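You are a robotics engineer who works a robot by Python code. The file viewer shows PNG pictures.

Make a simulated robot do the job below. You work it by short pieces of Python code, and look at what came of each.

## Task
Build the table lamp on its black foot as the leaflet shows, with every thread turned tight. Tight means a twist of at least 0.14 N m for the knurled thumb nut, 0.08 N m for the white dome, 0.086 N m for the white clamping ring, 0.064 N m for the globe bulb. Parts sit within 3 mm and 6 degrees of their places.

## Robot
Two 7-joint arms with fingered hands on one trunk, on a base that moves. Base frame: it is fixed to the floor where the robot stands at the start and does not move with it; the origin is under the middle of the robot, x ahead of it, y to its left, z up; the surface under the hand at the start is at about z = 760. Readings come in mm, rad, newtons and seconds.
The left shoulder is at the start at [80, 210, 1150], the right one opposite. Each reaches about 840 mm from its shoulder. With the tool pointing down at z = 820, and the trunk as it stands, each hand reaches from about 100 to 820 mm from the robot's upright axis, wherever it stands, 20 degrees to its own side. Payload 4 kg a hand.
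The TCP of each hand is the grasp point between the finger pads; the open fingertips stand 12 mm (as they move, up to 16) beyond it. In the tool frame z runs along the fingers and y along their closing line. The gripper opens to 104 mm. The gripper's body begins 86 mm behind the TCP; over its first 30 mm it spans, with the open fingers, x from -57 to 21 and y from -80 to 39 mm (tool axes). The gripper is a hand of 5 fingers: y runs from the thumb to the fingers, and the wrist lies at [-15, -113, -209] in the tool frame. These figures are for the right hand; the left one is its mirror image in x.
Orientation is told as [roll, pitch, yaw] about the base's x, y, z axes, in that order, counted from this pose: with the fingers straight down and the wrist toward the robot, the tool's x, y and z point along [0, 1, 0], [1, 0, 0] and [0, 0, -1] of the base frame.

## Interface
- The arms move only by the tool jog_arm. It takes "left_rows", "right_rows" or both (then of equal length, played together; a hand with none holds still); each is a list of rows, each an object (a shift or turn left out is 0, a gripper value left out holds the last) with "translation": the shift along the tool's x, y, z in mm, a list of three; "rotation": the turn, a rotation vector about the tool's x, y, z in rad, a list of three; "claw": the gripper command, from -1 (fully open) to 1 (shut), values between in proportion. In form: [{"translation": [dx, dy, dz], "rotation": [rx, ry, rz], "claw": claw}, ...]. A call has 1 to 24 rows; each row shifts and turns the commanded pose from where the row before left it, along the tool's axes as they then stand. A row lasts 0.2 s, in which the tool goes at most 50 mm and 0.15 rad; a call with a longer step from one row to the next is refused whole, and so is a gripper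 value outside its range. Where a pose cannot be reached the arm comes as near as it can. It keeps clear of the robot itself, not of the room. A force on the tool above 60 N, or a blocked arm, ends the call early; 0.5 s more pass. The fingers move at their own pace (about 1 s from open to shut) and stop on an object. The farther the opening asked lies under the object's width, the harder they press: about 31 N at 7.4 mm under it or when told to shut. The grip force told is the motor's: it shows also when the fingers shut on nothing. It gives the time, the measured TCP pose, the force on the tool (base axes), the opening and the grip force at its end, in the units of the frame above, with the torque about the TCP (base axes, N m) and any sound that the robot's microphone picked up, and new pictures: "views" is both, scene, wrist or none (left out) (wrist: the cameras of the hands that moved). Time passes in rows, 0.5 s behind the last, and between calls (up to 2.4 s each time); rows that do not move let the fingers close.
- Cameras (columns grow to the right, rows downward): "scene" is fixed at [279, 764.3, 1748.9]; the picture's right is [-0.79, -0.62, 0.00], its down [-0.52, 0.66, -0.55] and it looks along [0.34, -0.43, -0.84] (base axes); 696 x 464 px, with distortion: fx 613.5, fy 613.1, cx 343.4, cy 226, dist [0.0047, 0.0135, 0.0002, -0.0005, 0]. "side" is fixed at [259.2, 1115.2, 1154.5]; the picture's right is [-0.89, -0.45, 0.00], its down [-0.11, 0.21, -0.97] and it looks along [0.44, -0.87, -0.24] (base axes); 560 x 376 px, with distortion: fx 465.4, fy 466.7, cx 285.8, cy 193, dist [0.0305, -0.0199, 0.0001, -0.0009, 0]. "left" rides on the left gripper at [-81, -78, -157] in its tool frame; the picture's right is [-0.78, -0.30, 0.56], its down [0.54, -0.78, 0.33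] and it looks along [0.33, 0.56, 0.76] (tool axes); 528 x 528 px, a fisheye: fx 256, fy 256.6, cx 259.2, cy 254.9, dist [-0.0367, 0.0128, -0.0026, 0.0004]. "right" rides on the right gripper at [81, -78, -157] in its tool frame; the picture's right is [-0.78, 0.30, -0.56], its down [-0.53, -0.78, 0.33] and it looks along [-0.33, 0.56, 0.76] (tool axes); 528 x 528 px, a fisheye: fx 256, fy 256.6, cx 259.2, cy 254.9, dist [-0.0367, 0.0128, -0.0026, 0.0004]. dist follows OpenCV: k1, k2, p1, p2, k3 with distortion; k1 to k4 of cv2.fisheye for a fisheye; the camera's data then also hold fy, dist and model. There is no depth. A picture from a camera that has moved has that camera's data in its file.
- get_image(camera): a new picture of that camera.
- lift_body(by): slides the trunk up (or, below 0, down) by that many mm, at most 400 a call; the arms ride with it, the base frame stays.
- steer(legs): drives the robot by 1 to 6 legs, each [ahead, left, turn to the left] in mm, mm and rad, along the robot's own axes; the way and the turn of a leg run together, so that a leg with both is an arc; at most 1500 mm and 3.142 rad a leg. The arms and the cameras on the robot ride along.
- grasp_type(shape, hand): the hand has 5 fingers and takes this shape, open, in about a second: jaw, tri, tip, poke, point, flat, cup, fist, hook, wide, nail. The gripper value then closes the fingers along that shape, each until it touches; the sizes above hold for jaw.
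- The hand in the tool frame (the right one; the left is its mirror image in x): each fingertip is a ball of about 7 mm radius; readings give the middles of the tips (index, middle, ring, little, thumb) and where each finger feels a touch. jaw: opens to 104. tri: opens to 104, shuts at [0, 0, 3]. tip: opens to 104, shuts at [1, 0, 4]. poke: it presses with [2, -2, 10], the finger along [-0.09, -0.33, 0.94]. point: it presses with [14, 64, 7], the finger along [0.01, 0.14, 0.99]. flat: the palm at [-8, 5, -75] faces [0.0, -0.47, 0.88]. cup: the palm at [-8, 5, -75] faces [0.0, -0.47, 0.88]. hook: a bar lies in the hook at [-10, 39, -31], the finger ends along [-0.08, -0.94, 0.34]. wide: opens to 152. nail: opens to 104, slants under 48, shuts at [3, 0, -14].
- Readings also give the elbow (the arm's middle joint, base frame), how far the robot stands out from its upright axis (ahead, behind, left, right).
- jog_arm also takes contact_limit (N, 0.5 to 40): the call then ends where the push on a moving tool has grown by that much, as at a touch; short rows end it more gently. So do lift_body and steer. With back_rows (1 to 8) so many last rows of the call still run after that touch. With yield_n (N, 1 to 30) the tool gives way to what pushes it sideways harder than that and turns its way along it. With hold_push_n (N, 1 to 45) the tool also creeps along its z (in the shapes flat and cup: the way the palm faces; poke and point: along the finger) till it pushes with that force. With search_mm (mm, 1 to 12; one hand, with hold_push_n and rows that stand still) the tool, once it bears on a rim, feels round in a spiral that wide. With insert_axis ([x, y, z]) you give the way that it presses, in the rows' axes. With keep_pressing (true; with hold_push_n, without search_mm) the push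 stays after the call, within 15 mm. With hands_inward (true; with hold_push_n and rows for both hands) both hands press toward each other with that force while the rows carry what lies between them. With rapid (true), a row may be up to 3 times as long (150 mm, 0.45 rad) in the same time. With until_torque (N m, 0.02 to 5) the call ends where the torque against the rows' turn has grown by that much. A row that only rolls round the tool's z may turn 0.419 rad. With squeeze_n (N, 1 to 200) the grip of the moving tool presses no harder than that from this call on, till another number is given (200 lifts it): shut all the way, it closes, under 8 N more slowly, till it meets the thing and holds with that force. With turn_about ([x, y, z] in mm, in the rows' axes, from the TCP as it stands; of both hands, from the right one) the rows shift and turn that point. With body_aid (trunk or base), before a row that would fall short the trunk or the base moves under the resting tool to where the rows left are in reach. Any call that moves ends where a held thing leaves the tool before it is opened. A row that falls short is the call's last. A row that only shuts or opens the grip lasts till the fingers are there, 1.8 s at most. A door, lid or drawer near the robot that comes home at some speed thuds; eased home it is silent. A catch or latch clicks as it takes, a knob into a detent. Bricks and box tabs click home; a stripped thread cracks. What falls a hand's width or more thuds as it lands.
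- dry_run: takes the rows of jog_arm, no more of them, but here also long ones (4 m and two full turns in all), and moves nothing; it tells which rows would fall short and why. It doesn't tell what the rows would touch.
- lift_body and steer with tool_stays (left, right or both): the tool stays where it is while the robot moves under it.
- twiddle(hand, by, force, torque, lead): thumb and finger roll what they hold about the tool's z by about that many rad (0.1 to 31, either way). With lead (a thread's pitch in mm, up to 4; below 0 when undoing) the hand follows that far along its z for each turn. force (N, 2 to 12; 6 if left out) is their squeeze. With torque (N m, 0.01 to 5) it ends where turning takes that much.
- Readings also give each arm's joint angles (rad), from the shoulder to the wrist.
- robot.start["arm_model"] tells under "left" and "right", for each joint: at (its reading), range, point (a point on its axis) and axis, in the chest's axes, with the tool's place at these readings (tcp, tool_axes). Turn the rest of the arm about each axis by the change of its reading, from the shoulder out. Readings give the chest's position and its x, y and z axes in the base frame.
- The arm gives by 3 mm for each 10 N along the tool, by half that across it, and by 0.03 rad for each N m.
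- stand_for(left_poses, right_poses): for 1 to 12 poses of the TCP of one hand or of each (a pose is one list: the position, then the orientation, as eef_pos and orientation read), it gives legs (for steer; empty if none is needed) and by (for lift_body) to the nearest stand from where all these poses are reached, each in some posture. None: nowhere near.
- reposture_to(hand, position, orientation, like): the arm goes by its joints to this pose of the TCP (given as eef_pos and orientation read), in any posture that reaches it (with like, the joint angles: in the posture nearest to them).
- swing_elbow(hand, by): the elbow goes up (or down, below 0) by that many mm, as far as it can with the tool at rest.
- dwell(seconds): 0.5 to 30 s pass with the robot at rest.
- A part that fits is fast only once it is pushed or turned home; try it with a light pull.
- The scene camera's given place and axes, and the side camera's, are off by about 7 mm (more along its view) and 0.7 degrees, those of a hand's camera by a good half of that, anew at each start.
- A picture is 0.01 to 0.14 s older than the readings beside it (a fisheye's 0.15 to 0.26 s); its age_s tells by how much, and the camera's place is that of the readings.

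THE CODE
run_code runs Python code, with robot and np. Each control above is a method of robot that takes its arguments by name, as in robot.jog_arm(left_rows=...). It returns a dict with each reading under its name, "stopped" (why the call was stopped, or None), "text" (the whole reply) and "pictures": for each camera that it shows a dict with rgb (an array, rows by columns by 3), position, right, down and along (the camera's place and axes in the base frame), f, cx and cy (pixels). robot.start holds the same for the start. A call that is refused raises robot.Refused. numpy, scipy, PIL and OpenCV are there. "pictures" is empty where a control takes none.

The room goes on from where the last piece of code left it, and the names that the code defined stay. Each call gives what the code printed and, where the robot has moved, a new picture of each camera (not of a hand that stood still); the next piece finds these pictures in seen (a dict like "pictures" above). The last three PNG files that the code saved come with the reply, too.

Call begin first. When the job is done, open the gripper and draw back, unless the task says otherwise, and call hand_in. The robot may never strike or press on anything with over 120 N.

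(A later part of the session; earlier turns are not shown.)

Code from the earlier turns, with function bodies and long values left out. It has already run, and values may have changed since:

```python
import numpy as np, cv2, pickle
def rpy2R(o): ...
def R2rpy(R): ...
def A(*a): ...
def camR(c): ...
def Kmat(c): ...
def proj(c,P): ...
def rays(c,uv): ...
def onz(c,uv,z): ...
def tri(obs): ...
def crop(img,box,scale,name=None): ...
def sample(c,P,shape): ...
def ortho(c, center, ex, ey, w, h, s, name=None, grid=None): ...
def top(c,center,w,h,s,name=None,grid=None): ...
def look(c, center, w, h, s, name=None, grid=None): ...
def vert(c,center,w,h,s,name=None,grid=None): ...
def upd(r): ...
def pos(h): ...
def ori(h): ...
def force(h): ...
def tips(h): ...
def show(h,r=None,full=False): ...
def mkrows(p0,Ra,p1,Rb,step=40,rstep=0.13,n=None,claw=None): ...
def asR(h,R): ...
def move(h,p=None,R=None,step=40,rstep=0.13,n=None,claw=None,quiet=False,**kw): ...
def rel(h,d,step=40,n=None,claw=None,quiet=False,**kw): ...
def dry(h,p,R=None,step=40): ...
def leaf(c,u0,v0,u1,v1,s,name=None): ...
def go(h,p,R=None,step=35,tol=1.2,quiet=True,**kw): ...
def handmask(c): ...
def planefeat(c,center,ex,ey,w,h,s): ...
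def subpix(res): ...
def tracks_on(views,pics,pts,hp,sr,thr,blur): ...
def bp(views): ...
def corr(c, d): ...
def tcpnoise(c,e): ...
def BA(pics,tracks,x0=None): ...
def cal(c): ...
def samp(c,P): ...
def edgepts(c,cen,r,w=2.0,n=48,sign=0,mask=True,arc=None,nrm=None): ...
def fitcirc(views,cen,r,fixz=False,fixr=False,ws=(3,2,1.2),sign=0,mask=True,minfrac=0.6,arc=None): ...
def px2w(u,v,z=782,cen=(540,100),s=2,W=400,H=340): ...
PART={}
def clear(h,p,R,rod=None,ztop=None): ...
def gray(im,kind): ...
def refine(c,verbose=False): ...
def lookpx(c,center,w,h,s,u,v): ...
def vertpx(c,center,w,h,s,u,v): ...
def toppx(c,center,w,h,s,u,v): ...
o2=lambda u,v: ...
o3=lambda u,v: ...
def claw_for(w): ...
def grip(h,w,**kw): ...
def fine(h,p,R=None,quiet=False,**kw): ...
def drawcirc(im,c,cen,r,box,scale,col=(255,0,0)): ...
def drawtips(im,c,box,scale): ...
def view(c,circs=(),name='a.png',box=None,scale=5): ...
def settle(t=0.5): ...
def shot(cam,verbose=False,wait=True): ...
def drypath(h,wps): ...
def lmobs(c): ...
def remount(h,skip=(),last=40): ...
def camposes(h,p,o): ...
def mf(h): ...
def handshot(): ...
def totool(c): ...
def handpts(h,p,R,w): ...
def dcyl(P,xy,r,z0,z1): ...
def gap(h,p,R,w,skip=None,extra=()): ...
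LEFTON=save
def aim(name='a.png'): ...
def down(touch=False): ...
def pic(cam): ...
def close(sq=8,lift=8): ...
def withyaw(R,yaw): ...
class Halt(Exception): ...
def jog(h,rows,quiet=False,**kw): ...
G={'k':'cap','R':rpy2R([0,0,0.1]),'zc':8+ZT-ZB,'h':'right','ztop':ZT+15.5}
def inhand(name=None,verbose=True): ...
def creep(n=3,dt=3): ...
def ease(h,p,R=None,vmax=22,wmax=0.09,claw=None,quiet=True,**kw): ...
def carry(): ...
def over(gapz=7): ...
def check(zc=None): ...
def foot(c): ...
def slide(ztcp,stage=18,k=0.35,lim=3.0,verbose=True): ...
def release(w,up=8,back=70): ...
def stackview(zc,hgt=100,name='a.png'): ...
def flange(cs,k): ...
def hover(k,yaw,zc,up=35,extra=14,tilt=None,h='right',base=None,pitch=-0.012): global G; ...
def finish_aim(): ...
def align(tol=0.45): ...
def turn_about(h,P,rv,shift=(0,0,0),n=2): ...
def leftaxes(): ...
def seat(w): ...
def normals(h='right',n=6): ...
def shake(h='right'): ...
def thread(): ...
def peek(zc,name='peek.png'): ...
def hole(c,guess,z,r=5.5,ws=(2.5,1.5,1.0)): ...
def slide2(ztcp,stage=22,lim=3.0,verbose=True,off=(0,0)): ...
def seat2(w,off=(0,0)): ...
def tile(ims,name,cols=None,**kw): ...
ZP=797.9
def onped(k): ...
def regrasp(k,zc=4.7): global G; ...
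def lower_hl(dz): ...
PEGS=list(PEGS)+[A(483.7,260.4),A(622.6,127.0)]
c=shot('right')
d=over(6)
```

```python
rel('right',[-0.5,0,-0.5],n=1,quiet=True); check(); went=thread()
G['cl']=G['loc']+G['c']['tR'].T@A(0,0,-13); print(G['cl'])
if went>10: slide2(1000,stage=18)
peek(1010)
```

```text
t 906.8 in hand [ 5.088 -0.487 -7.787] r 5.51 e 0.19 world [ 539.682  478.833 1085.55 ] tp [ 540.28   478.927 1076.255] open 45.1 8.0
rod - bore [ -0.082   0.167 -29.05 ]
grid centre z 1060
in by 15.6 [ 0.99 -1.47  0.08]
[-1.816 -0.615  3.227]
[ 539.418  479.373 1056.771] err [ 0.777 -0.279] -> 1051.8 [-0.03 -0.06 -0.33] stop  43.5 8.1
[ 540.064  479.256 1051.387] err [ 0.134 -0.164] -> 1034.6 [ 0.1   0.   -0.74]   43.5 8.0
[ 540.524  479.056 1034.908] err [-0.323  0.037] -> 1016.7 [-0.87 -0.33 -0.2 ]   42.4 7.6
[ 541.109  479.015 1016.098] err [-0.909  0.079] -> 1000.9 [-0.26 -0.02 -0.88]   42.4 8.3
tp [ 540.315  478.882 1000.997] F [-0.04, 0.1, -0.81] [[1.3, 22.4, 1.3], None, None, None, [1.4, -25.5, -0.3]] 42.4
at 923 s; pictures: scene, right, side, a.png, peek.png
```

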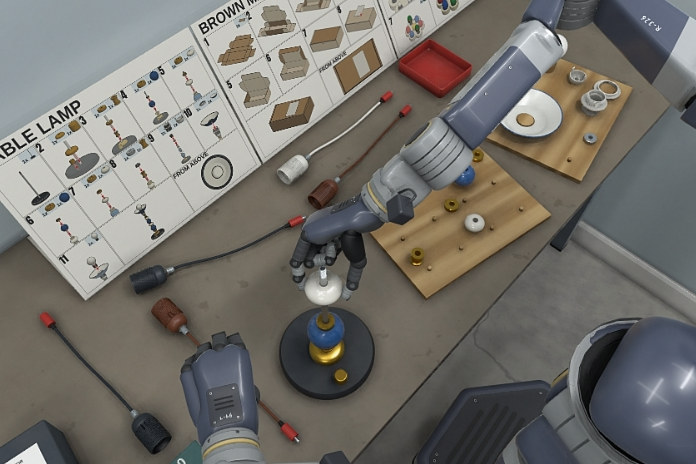

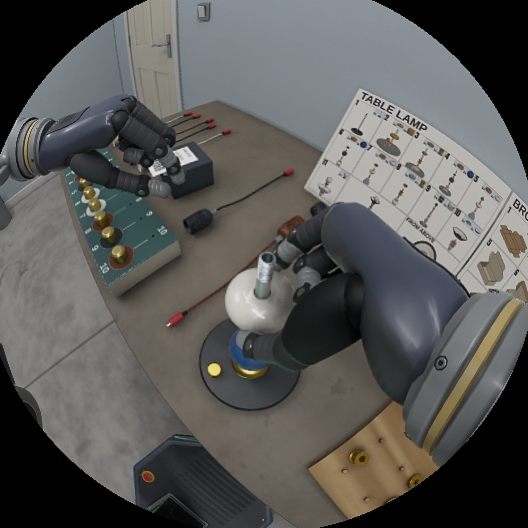

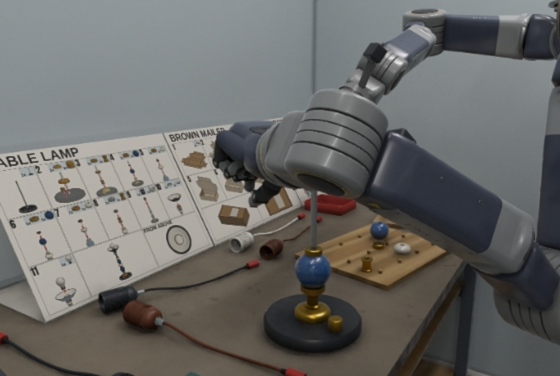

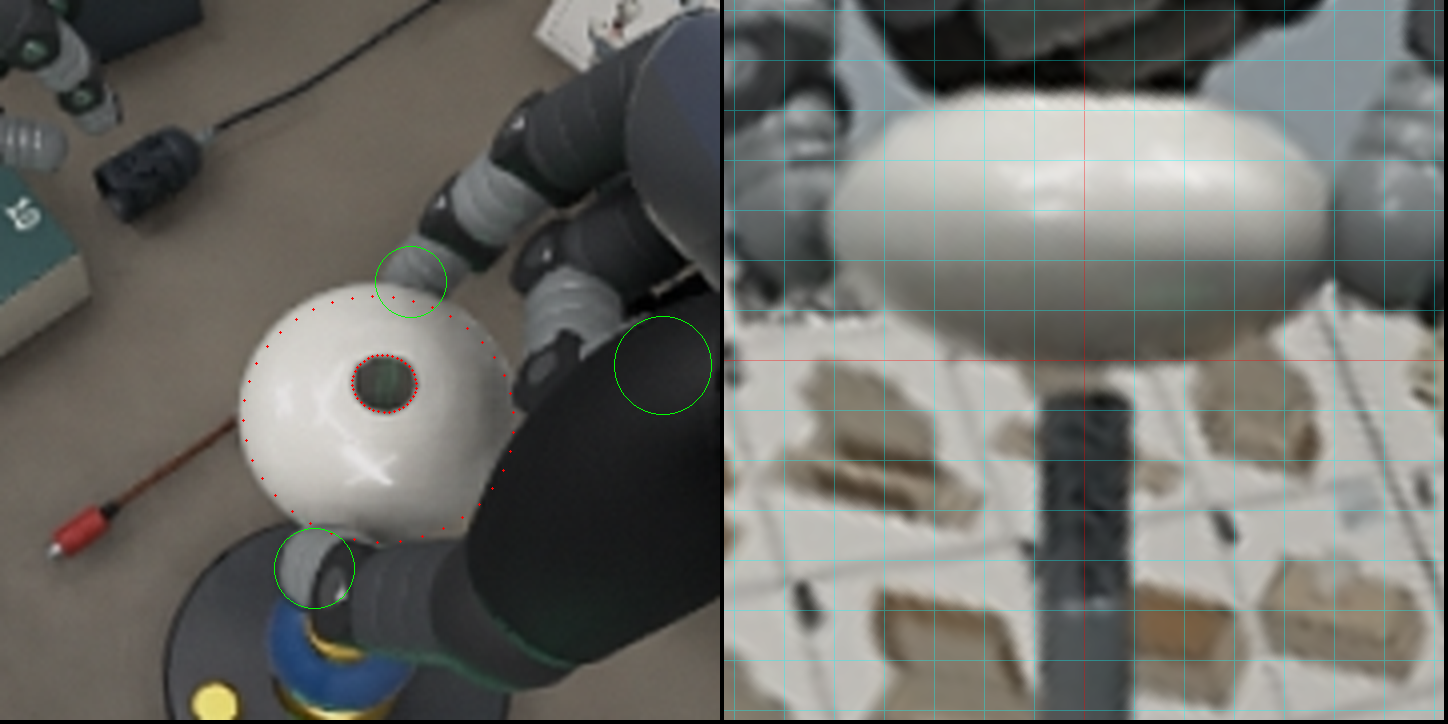

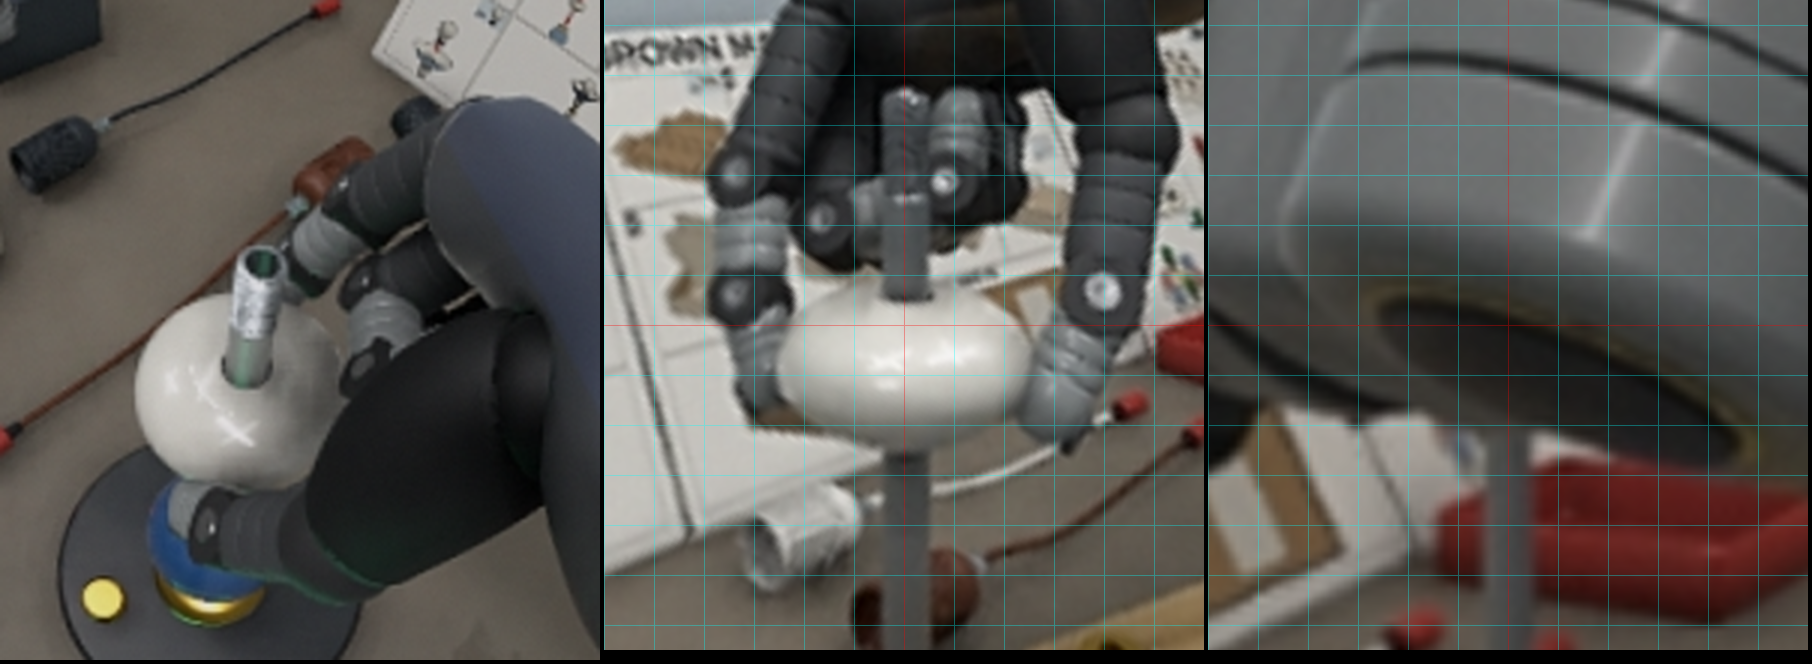

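```python
G['hl']=G['hl']+G['c']['tR'].T@A(0,0,3.0); G['hh']=27
ok=seat2(66)
```

```text
[ 540.305  478.876 1000.997] err [-0.107  0.217] -> 978.7 [-0.12  0.13 -0.64]   42.4 8.1
[540.366 479.352 978.874] err [-0.166 -0.259] -> 957.7 [-0.87 -0.9   0.03]   42.6 8.1
[540.642 479.53  956.279] err [-0.448 -0.436] -> 934.3 [-0.72 -0.61 -0.88]   42.4 8.3
[541.307 479.64  934.387] err [-1.108 -0.546] -> 915.4 [ 0.12 -0.1  -0.7 ]   42.2 7.7
seat 910.7049117047078 [540.917 479.498 910.185] [-0.78 -0.5  -0.39]
right t 941.2 pos [541.6, 481.3, 910.4] rpy [0.56, -0.011, 0.452] F [-0.2, 0.6, 0.2] T [0.01, 0.01, -0.04] open 66.6 grip 0.0 stop None
    {'left_mean force': [-0.03, -0.13, 0.18], 'right_mean force': [0.0, -0.26, -0.12], "right joints allow a turn about the tool's z of": [2.443, -2.094]}
at 946 s; pictures: scene, right, side, a.png
```

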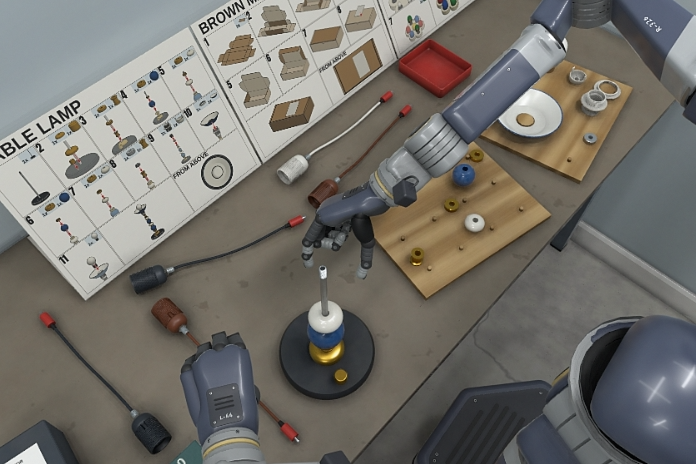

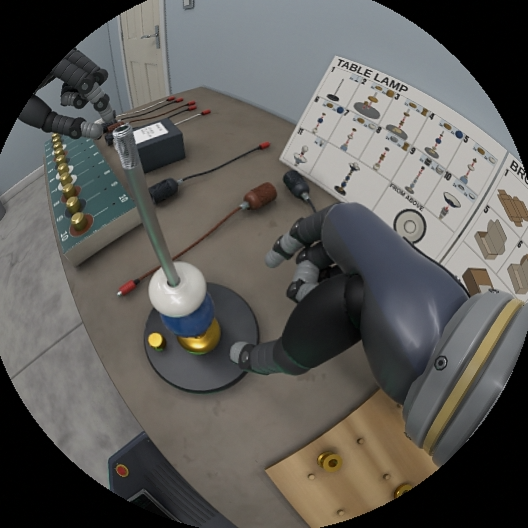

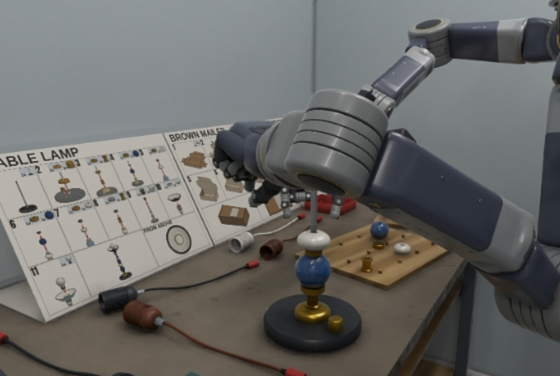

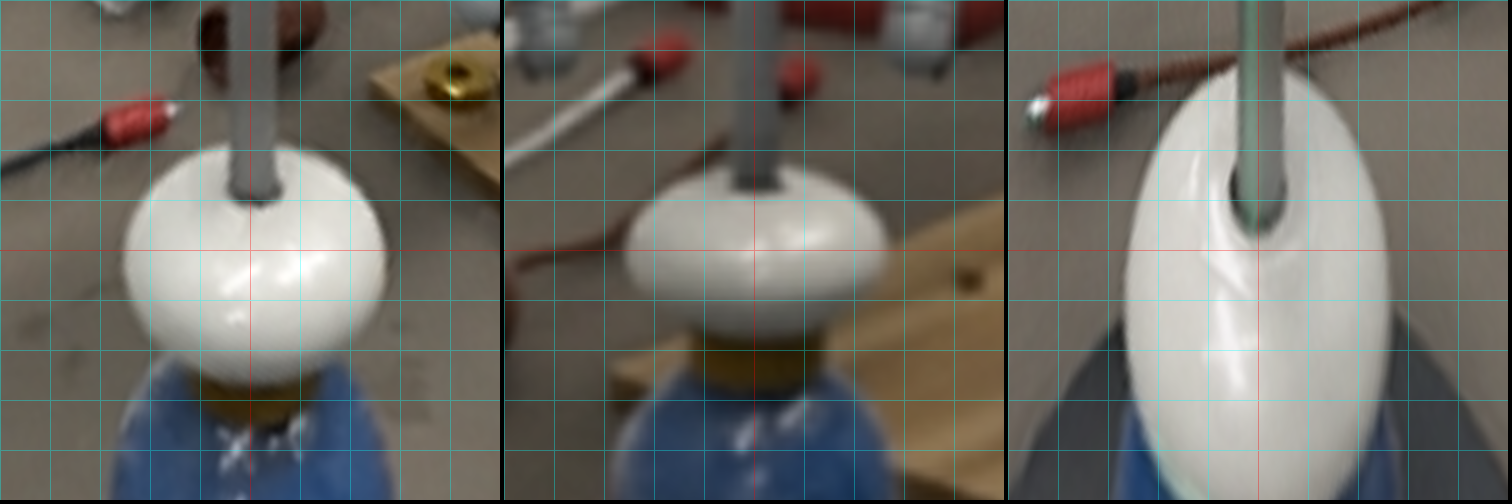

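```python
STACK=922.3; PEGS.append(A(512.7,186.8))
r=upd(robot.swing_elbow(hand='right',by=-120)); show('right'); print(r['right_elbow'])
for k in ['dB','dD','dA']:
    print(k,[(y,float(gap('right',A(*PART[k][:2],783),rpy2R([0,-0.012,y]),40,k)[0])) for y in (-0.4,-0.2,0,0.15,0.3,0.45,0.9,1.3)])
c=hover('dB',0.25,8.0,up=35,extra=12,tilt=0.0)
```

```text
right t 947.3 pos [571.4, 413.8, 933.2] rpy [0.56, -0.009, 0.452] F [-0.5, -0.6, -0.5] T [0.03, 0.03, 0.03] open 66.6 grip 0.0 stop None
[439.9, -36.5, 1109.4]
dB [(-0.4, 2.1), (-0.2, 0.2), (0, 0.9), (0.15, 2.7), (0.3, 5.6), (0.45, 5.8), (0.9, -6.2), (1.3, -5.0)]
dD [(-0.4, 17.5), (-0.2, 14.0), (0, 10.4), (0.15, 7.7), (0.3, 4.9), (0.45, 2.4), (0.9, -2.2), (1.3, 1.5)]
dA [(-0.4, 13.8), (-0.2, 9.6), (0, 5.2), (0.15, 1.9), (0.3, -1.4), (0.45, -4.5), (0.9, -4.8), (1.3, 3.7)]
gap (np.float64(4.4), 'smW')
right t 952.0 pos [537.5, 102.3, 817.7] rpy [0.003, -0.016, 0.252] F [-0.7, -0.1, 0.2] T [-0.04, -0.02, -0.04] open 40.2 grip 0.0 stop None
    {"right joints allow a turn about the tool's z of": [1.396, -0.698]}
elbow [278.9, -189.8, 1116.1] q [1.176, 1.173, -2.138, 1.923, 0.367, -0.801, 1.058]
refine n 93 table 4 e [-0.635 -0.528  0.967  0.356  0.369  0.295] sd [0.127 0.23  0.288]
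hole [539.127 102.596 781.7     5.506] 0.2 vs [539.079 103.132 781.654] to go [  2.116  -0.874 -36.065] rot err [-0.003  0.002  0.001]
at 953 s; pictures: scene, right, side, a.png
```

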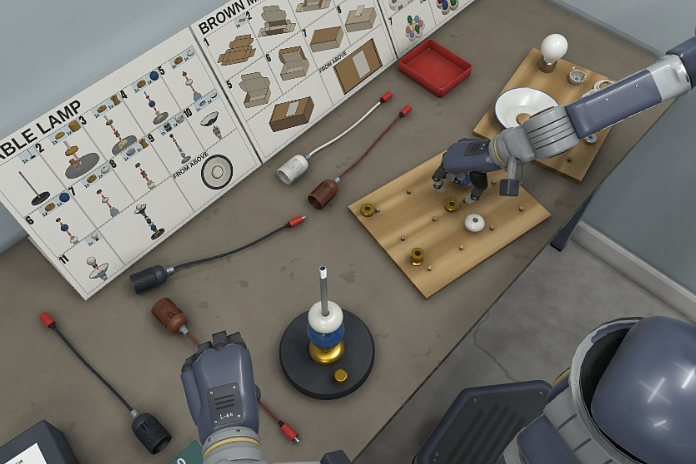

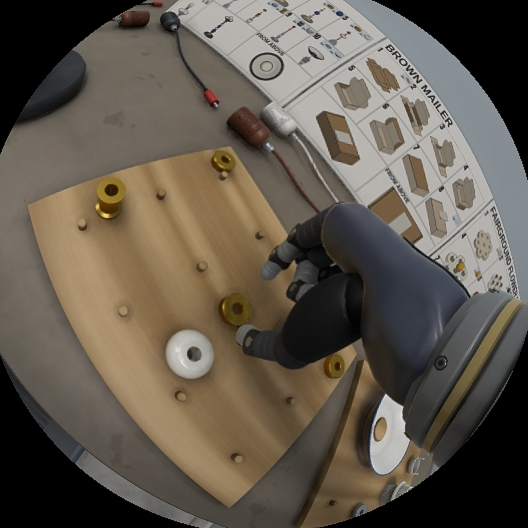

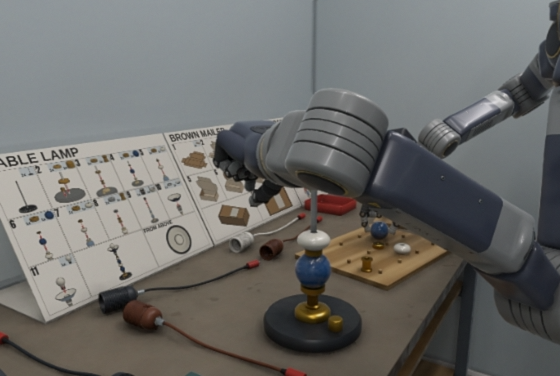

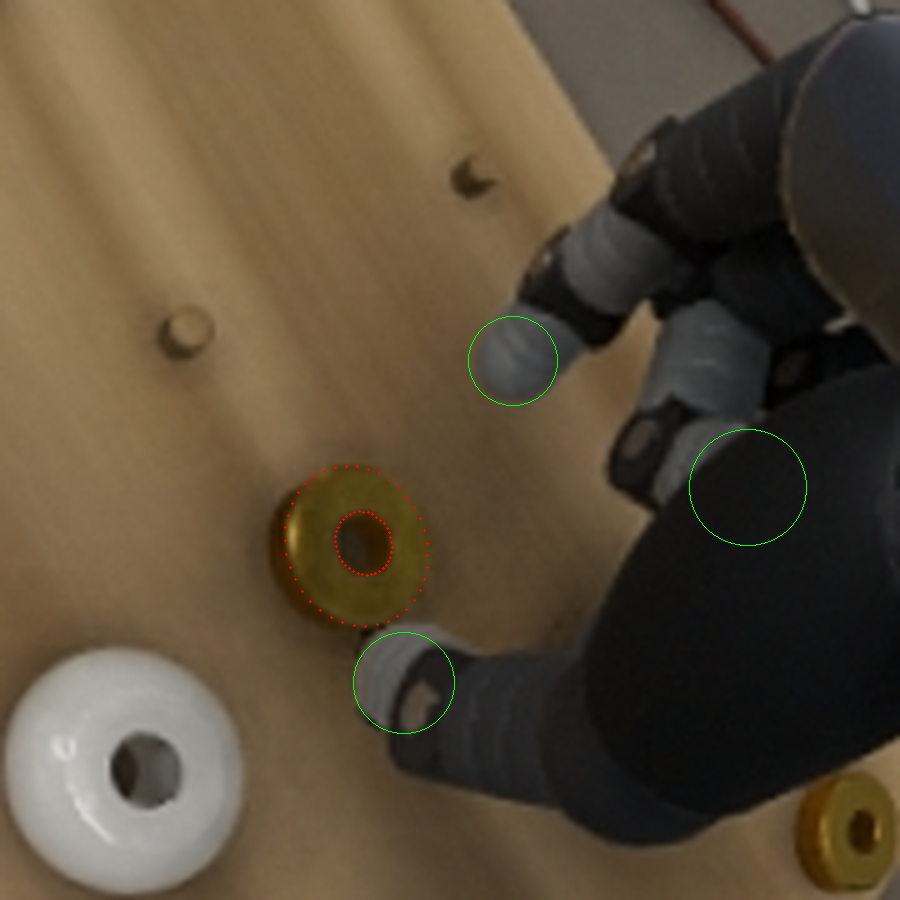

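```python
c=down(touch=True); close(sq=6,lift=5); ims=creep(2,1.5)
```

```text
refine n 88 table 3 e [ 0.04   0.154 -0.017 -0.376 -0.19   0.897] sd [0.138 0.244 0.275]
hole [538.814 102.64  781.7     4.949] 0.21 vs [539.079 103.132 781.654] to go [ 0.352  0.813 -4.276] rot err [-0.003  0.002  0.   ]
right t 957.1 pos [542.2, 102.4, 785.1] rpy [0.003, -0.016, 0.252] F [-0.1, 0.2, 1.4] T [-0.02, 0.06, 0.0] open 40.3 grip 0.1 stop stopped in row 6 (right hand): the force on the tool changed by as much as was asked; the commanded pose now lies on the row's line, as far along as the tool got
    {'right_touch': [None, None, None, None, [3.0, -32.7, 11.9]], "right joints allow a turn about the tool's z of": [1.745, -0.698], 'stopped in row 6 (right hand)': "the force on the tool changed by as much as was asked; the commanded pose now lies on the row's line, as far along as the tool got"}
touch [542.2 102.4 785.1] [ 0.1  -0.48  1.  ]
refine n 87 table 4 e [ 0.511 -0.15   0.62  -0.294 -1.65   0.277] sd [0.142 0.244 0.275]
hole [539.007 102.577 781.7     5.074] 0.22 vs [539.079 103.132 781.654] to go [-1.253 -0.764 -2.578] rot err [-0.003  0.    -0.   ]
right t 959.7 pos [541.8, 102.1, 785.1] rpy [-0.002, -0.011, 0.25] F [0.0, -0.3, 0.8] T [-0.02, 0.0, -0.02] open 24.8 grip 5.7 stop None
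    {'left_mean force': [0.11, 0.06, -0.1], 'right_mean force': [-0.65, -0.35, 1.92], 'right_touch': [[1.0, 13.8, 4.1], None, None, None, [0.6, -15.4, 5.6]], "right joints allow a turn about the tool's z of": [1.745, -0.698]}
closed: hole local [-0.651  1.044  3.274] [541.04  102.803 781.7     4.889] [-0.29 -0.24  1.24] 5.8
lifted [541.8 100.5 789.3] [-0.34 -0.1  -0.39] 24.4 6.5 [[-0.4, 13.7, 3.9], None, None, None, [-1.5, -13.9, 3.0]]
t 962.7 in hand [-1.365  1.655  3.283] r 5.92 e 0.21 world [542.337 101.945 786.26 ] tp [540.359 102.855 789.521] open 24.4 6.3
    [-0.06, -0.04, -0.19] [[0.2, 13.5, 3.2], None, None, None, [-1.0, -13.0, 3.1]]
t 964.7 in hand [-1.314  1.741  3.283] r 5.94 e 0.22 world [542.309 101.943 786.35 ] tp [540.261 102.782 789.611] open 24.4 6.1
    [0.04, 0.01, -0.28] [[0.6, 13.8, 4.0], None, None, None, [-1.6, -14.2, 3.2]]
t 966.7 in hand [-1.375  1.713  3.283] r 5.95 e 0.19 world [542.369 101.918 786.314] tp [540.332 102.824 789.575] open 22.3 5.8
at 967 s; pictures: scene, right, side, a.png
```

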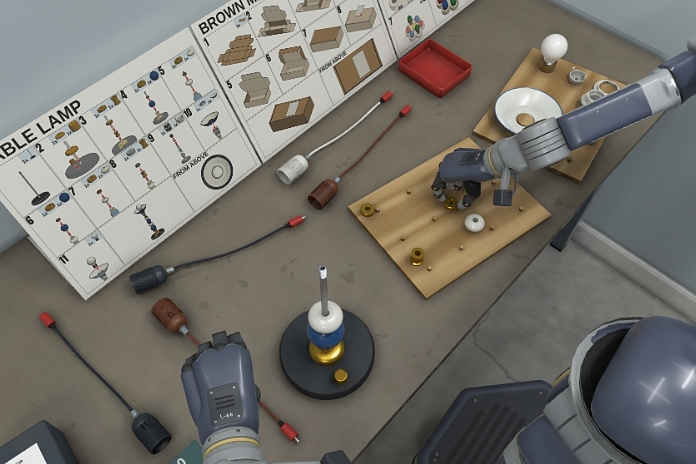

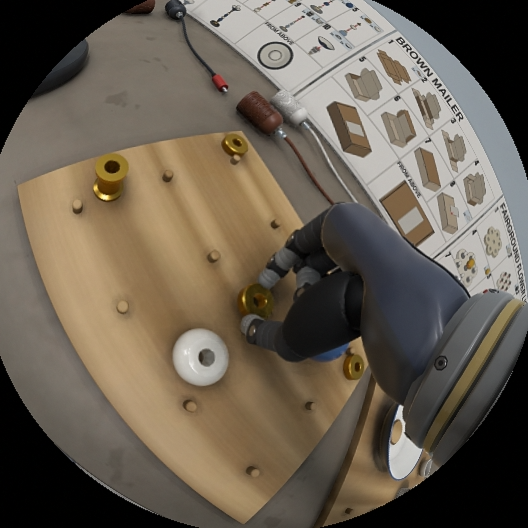

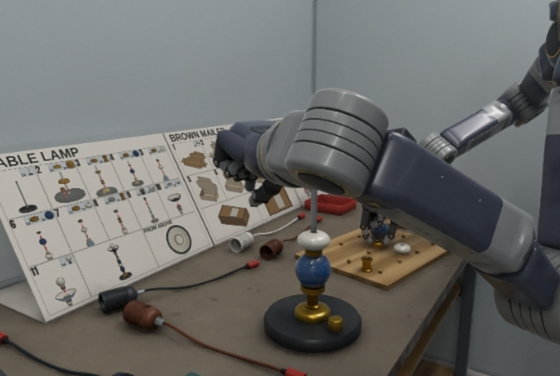

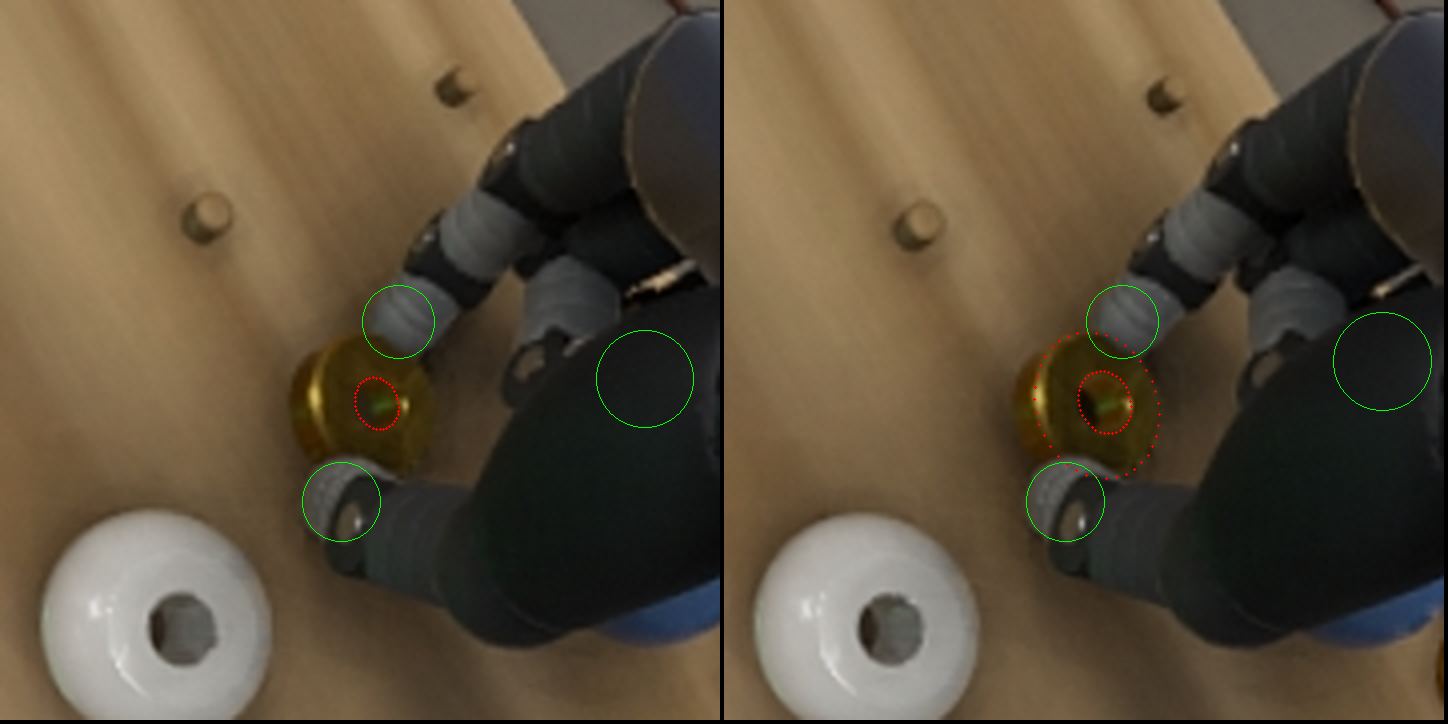

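```python
def toped(k):
    LEFTON.discard(k); p=pos('right'); R=withyaw(G['R'],0.45)
    ease('right',[p[0],p[1],800],None,vmax=6)
    u=A(*PART['sp1'][:2])-p[:2]; q=A(*PART['sp1'][:2])-u/np.linalg.norm(u)*62
    ease('right',[q[0],q[1],803],R,vmax=14); ease('right',[q[0],q[1],820],None,vmax=6); G['R']=R; i0=inhand()
    x,e=hole(G['c'],PART['sp1'],ZP); print('spool',x,e)
    i1,i2=onped(k); tile([i0,i1,i2],'a.png')
toped('dB')
```

```text
t 972.8 in hand [-1.046  0.459  3.268] r 5.23 e 0.12 world [531.887 179.552 817.435] tp [530.98  180.284 820.694] open 23.7 6.8
spool [523.617 242.467 797.9     5.527] 0.10660514478568706
t 975.5 in hand [-1.064  0.658  3.271] r 5.19 e 0.17 world [523.711 243.009 813.871] tp [522.614 243.673 817.13 ] open 23.7 6.0
t 977.0 in hand [-1.062  0.668  3.27 ] r 5.17 e 0.14 world [524.731 241.842 810.375] tp [523.626 242.499 813.633] open 23.7 5.9
last [-0.831  0.608 -2.475]
t 979.2 in hand [-1.268  0.941  3.275] r 5.22 e 0.23 world [523.466 241.896 806.853] tp [522.024 242.619 810.111] open 23.7 6.3
[ 0.08 -0.24  0.75]
at 980 s; pictures: scene, right, side, a.png
```

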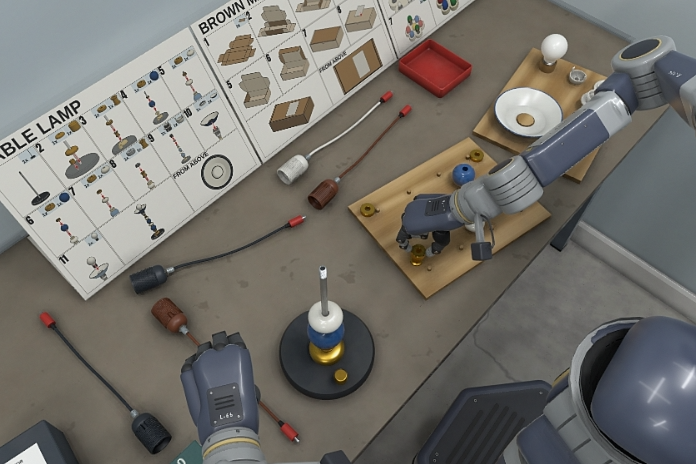

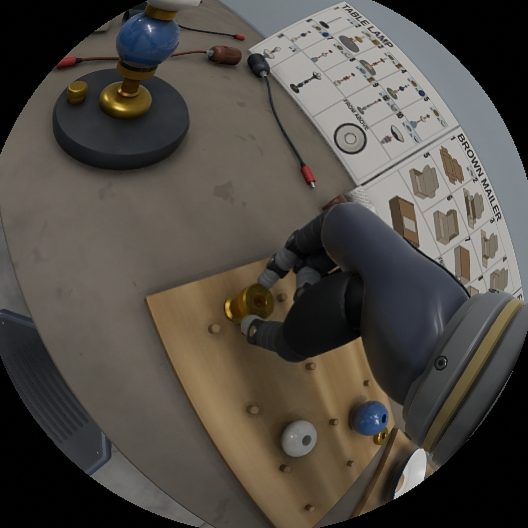

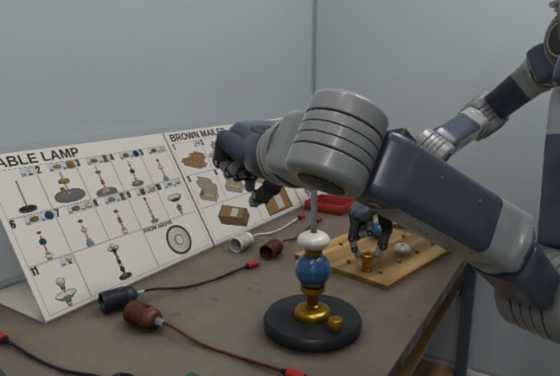

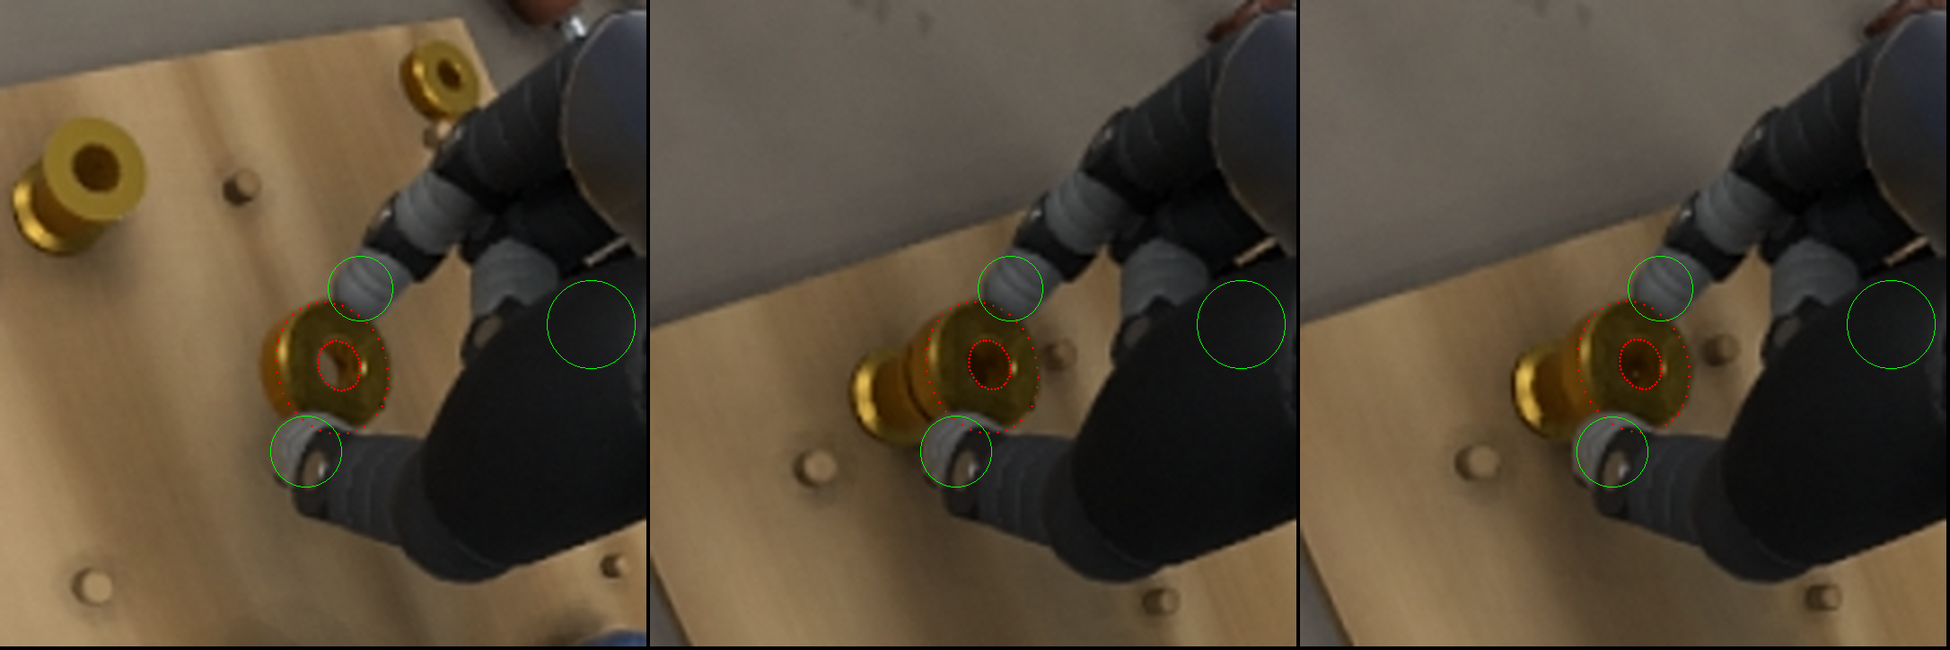

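```python
ZP=796.6
def regrasp2(k):
    c=regrasp(k,5.4); rel('right',G['d']+A(0,0,0.4),step=3,quiet=True,contact_limit=3); aim(); finish_aim()
    close(sq=8,lift=6); normals(n=3); shake(); ims=creep(1,2)
regrasp2('dB')
```

```text
gap (np.float64(7.1), 'sp1')
right t 985.5 pos [524.0, 241.0, 818.4] rpy [0.557, -0.013, 0.353] F [-1.0, -1.0, -0.2] T [0.04, -0.01, 0.05] open 40.5 grip 0.0 stop None
    {"right joints allow a turn about the tool's z of": [2.793, -5.76]}
elbow [320.2, -160.8, 1094.6] q [0.998, 1.103, -2.133, 1.731, 0.853, -0.326, 0.932]
refine n 82 table 6 e [ 0.256  0.821 -1.13   0.451 -1.25   0.233] sd [0.157 0.249 0.332]
hole [523.055 242.926 806.6     5.695] 0.1 vs [523.9  242.45 806.6 ] to go [ -0.945  -0.634 -13.728] rot err [ 0.002  0.004 -0.002]
refine n 76 table 5 e [ 0.108  0.756  1.01   0.847 -1.885 -0.206] sd [0.159 0.248 0.318]
hole [523.045 242.942 806.6     5.649] 0.1 vs [523.9  242.45 806.6 ] to go [0.261 0.34  0.341] rot err [ 0.002  0.004 -0.001]
right t 989.5 pos [523.2, 240.4, 805.3] rpy [0.557, -0.014, 0.352] F [0.0, -0.2, -1.2] T [0.02, 0.0, -0.01] open 26.3 grip 8.0 stop None
    {'left_mean force': [0.07, -0.22, -0.11], 'right_mean force': [-0.07, -0.06, 0.16], 'right_touch': [[-0.8, 15.1, 2.7], None, None, None, [0.1, -12.8, 3.7]], "right joints allow a turn about the tool's z of": [2.793, -5.76]}
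closed: hole local [ 3.03   1.94  -0.571] [524.321 243.831 806.6     5.756] [-0.31 -0.13  0.21] 8.5
lifted [524.  238.3 810.6] [-0.18  0.01  0.14] 25.7 7.6 [[0.0, 14.8, 2.8], None, None, None, [-0.2, -13.3, 2.9]]
t 992.6 in hand [ 3.021  1.942 -0.576] r 5.74 e 0.1 world [524.044 243.37  813.36 ] tp [523.029 240.59  811.245] open 25.7 7.9
touch [[0.1, 14.8, 3.2], [0.5, -12.5, 2.9]] tips [[0.2, 19.4, 3.2], [0.7, -18.8, 3.0]] contact minus centre, height [-0.13  0.1 ]
    [-0.05, -0.19, -0.24] [[-0.7, 16.2, 3.4], None, None, None, [-0.6, -12.6, 2.8]]
t 998.4 in hand [ 2.785  1.882 -0.724] r 5.73 e 0.1 world [523.961 243.997 813.061] tp [522.907 241.499 810.946] open 25.6 7.3
at 998 s; pictures: scene, right, side, a.png
```

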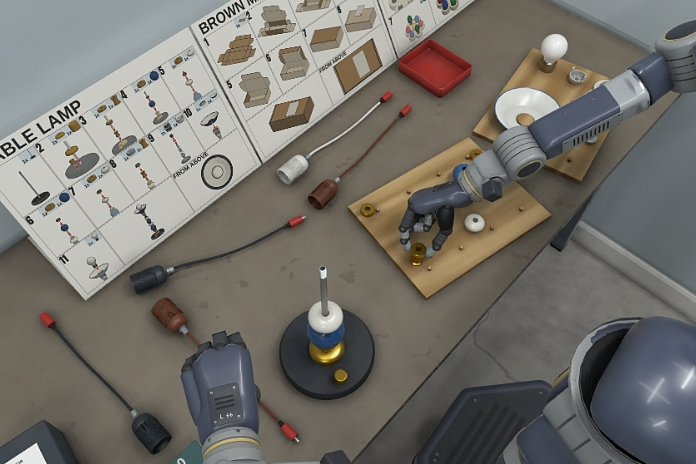

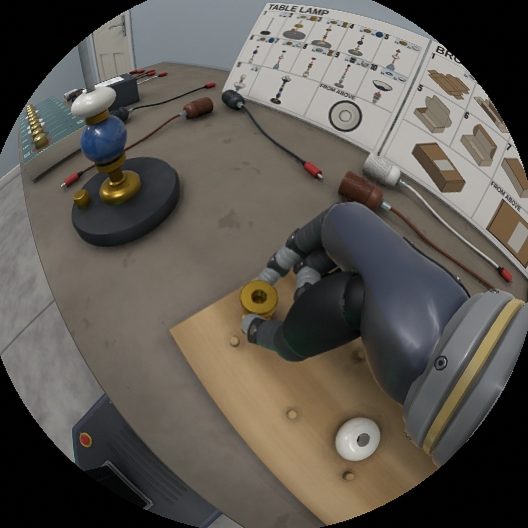

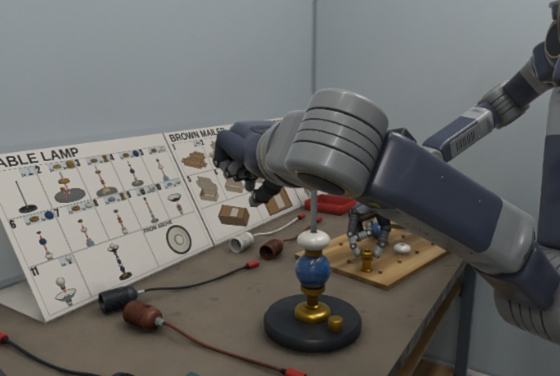

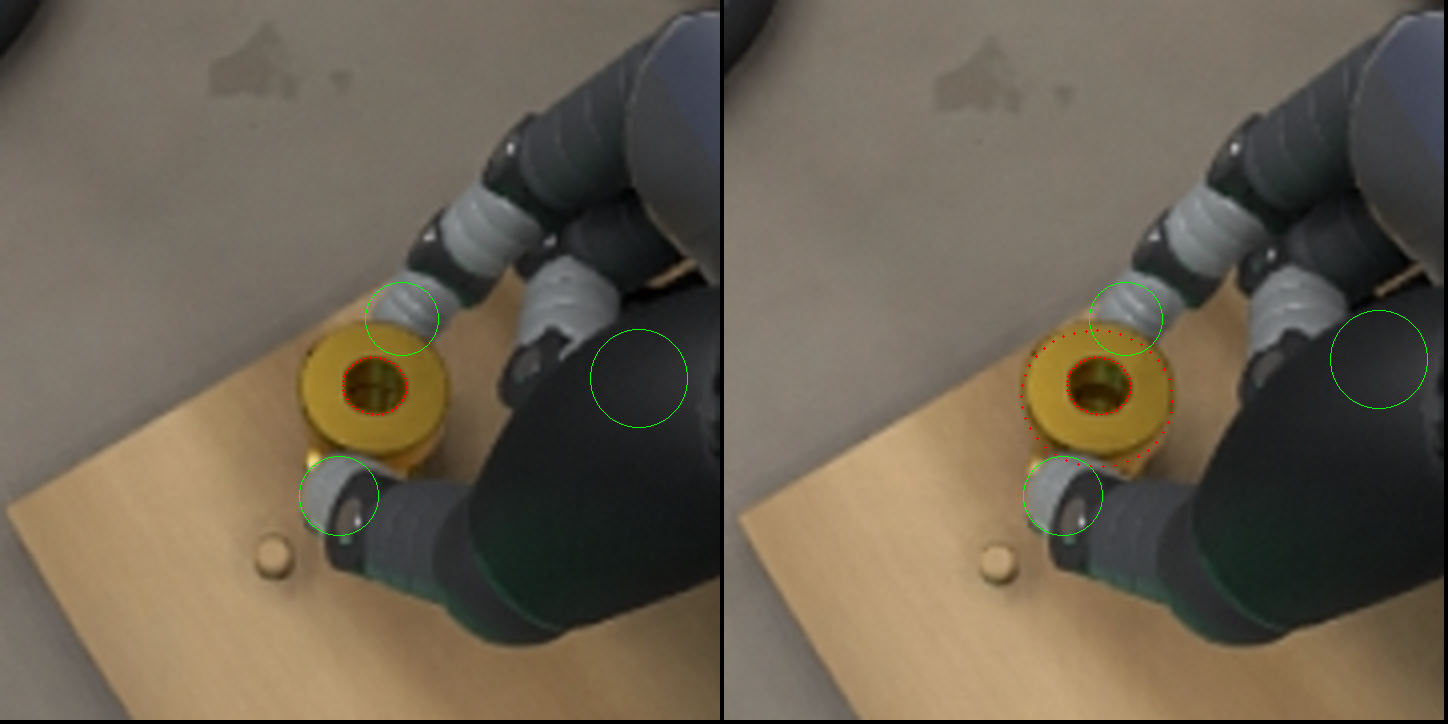

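```python
carry(); d=over(6); align()
```

```text
t 1003.4 in hand [ 3.032  2.161 -0.566] r 5.79 e 0.1 world [589.524 354.045 890.544] tp [588.555 351.092 888.417] open 25.6 8.2
t 1008.1 in hand [ 3.681  1.907 -0.166] r 5.69 e 0.11 world [ 571.602  392.305 1111.137] tp [ 571.251  388.743 1109.039] open 22.1 7.6
[446.8, -66.8, 1261.4]
right t 1012.7 pos [539.7, 474.5, 1071.6] rpy [0.557, -0.016, 0.451] F [0.0, 0.0, 0.5] T [0.01, 0.01, 0.02] open 22.1 grip 7.4 stop None
    {'right_touch': [[0.2, 14.7, 3.5], None, None, None, [0.3, -12.7, 2.8]], "right joints allow a turn about the tool's z of": [2.269, -0.524]}
[476.6, 13.8, 1254.2]
t 1013.2 in hand [ 3.368  1.922 -0.36 ] r 5.72 e 0.12 world [ 540.212  477.269 1072.049] tp [ 539.672  474.045 1069.932] open 22.1 7.8
rod - bore [ -0.612   1.731 -15.549]
grid centre z 1060
foot [539.718 478.803 778.5    79.576] d [-0.628  1.482]
t 1014.1 in hand [ 3.39   1.919 -0.347] r 5.76 e 0.13 world [ 539.986  478.904 1072.215] tp [ 539.459  475.658 1070.098] open 22.1 8.2
rod - bore [ -0.386   0.096 -15.715]
grid centre z 1060
foot [540.092 479.182 778.5    79.643] d [-0.215  0.037]
at 1014 s; pictures: scene, right, side, b.png, a.png
```

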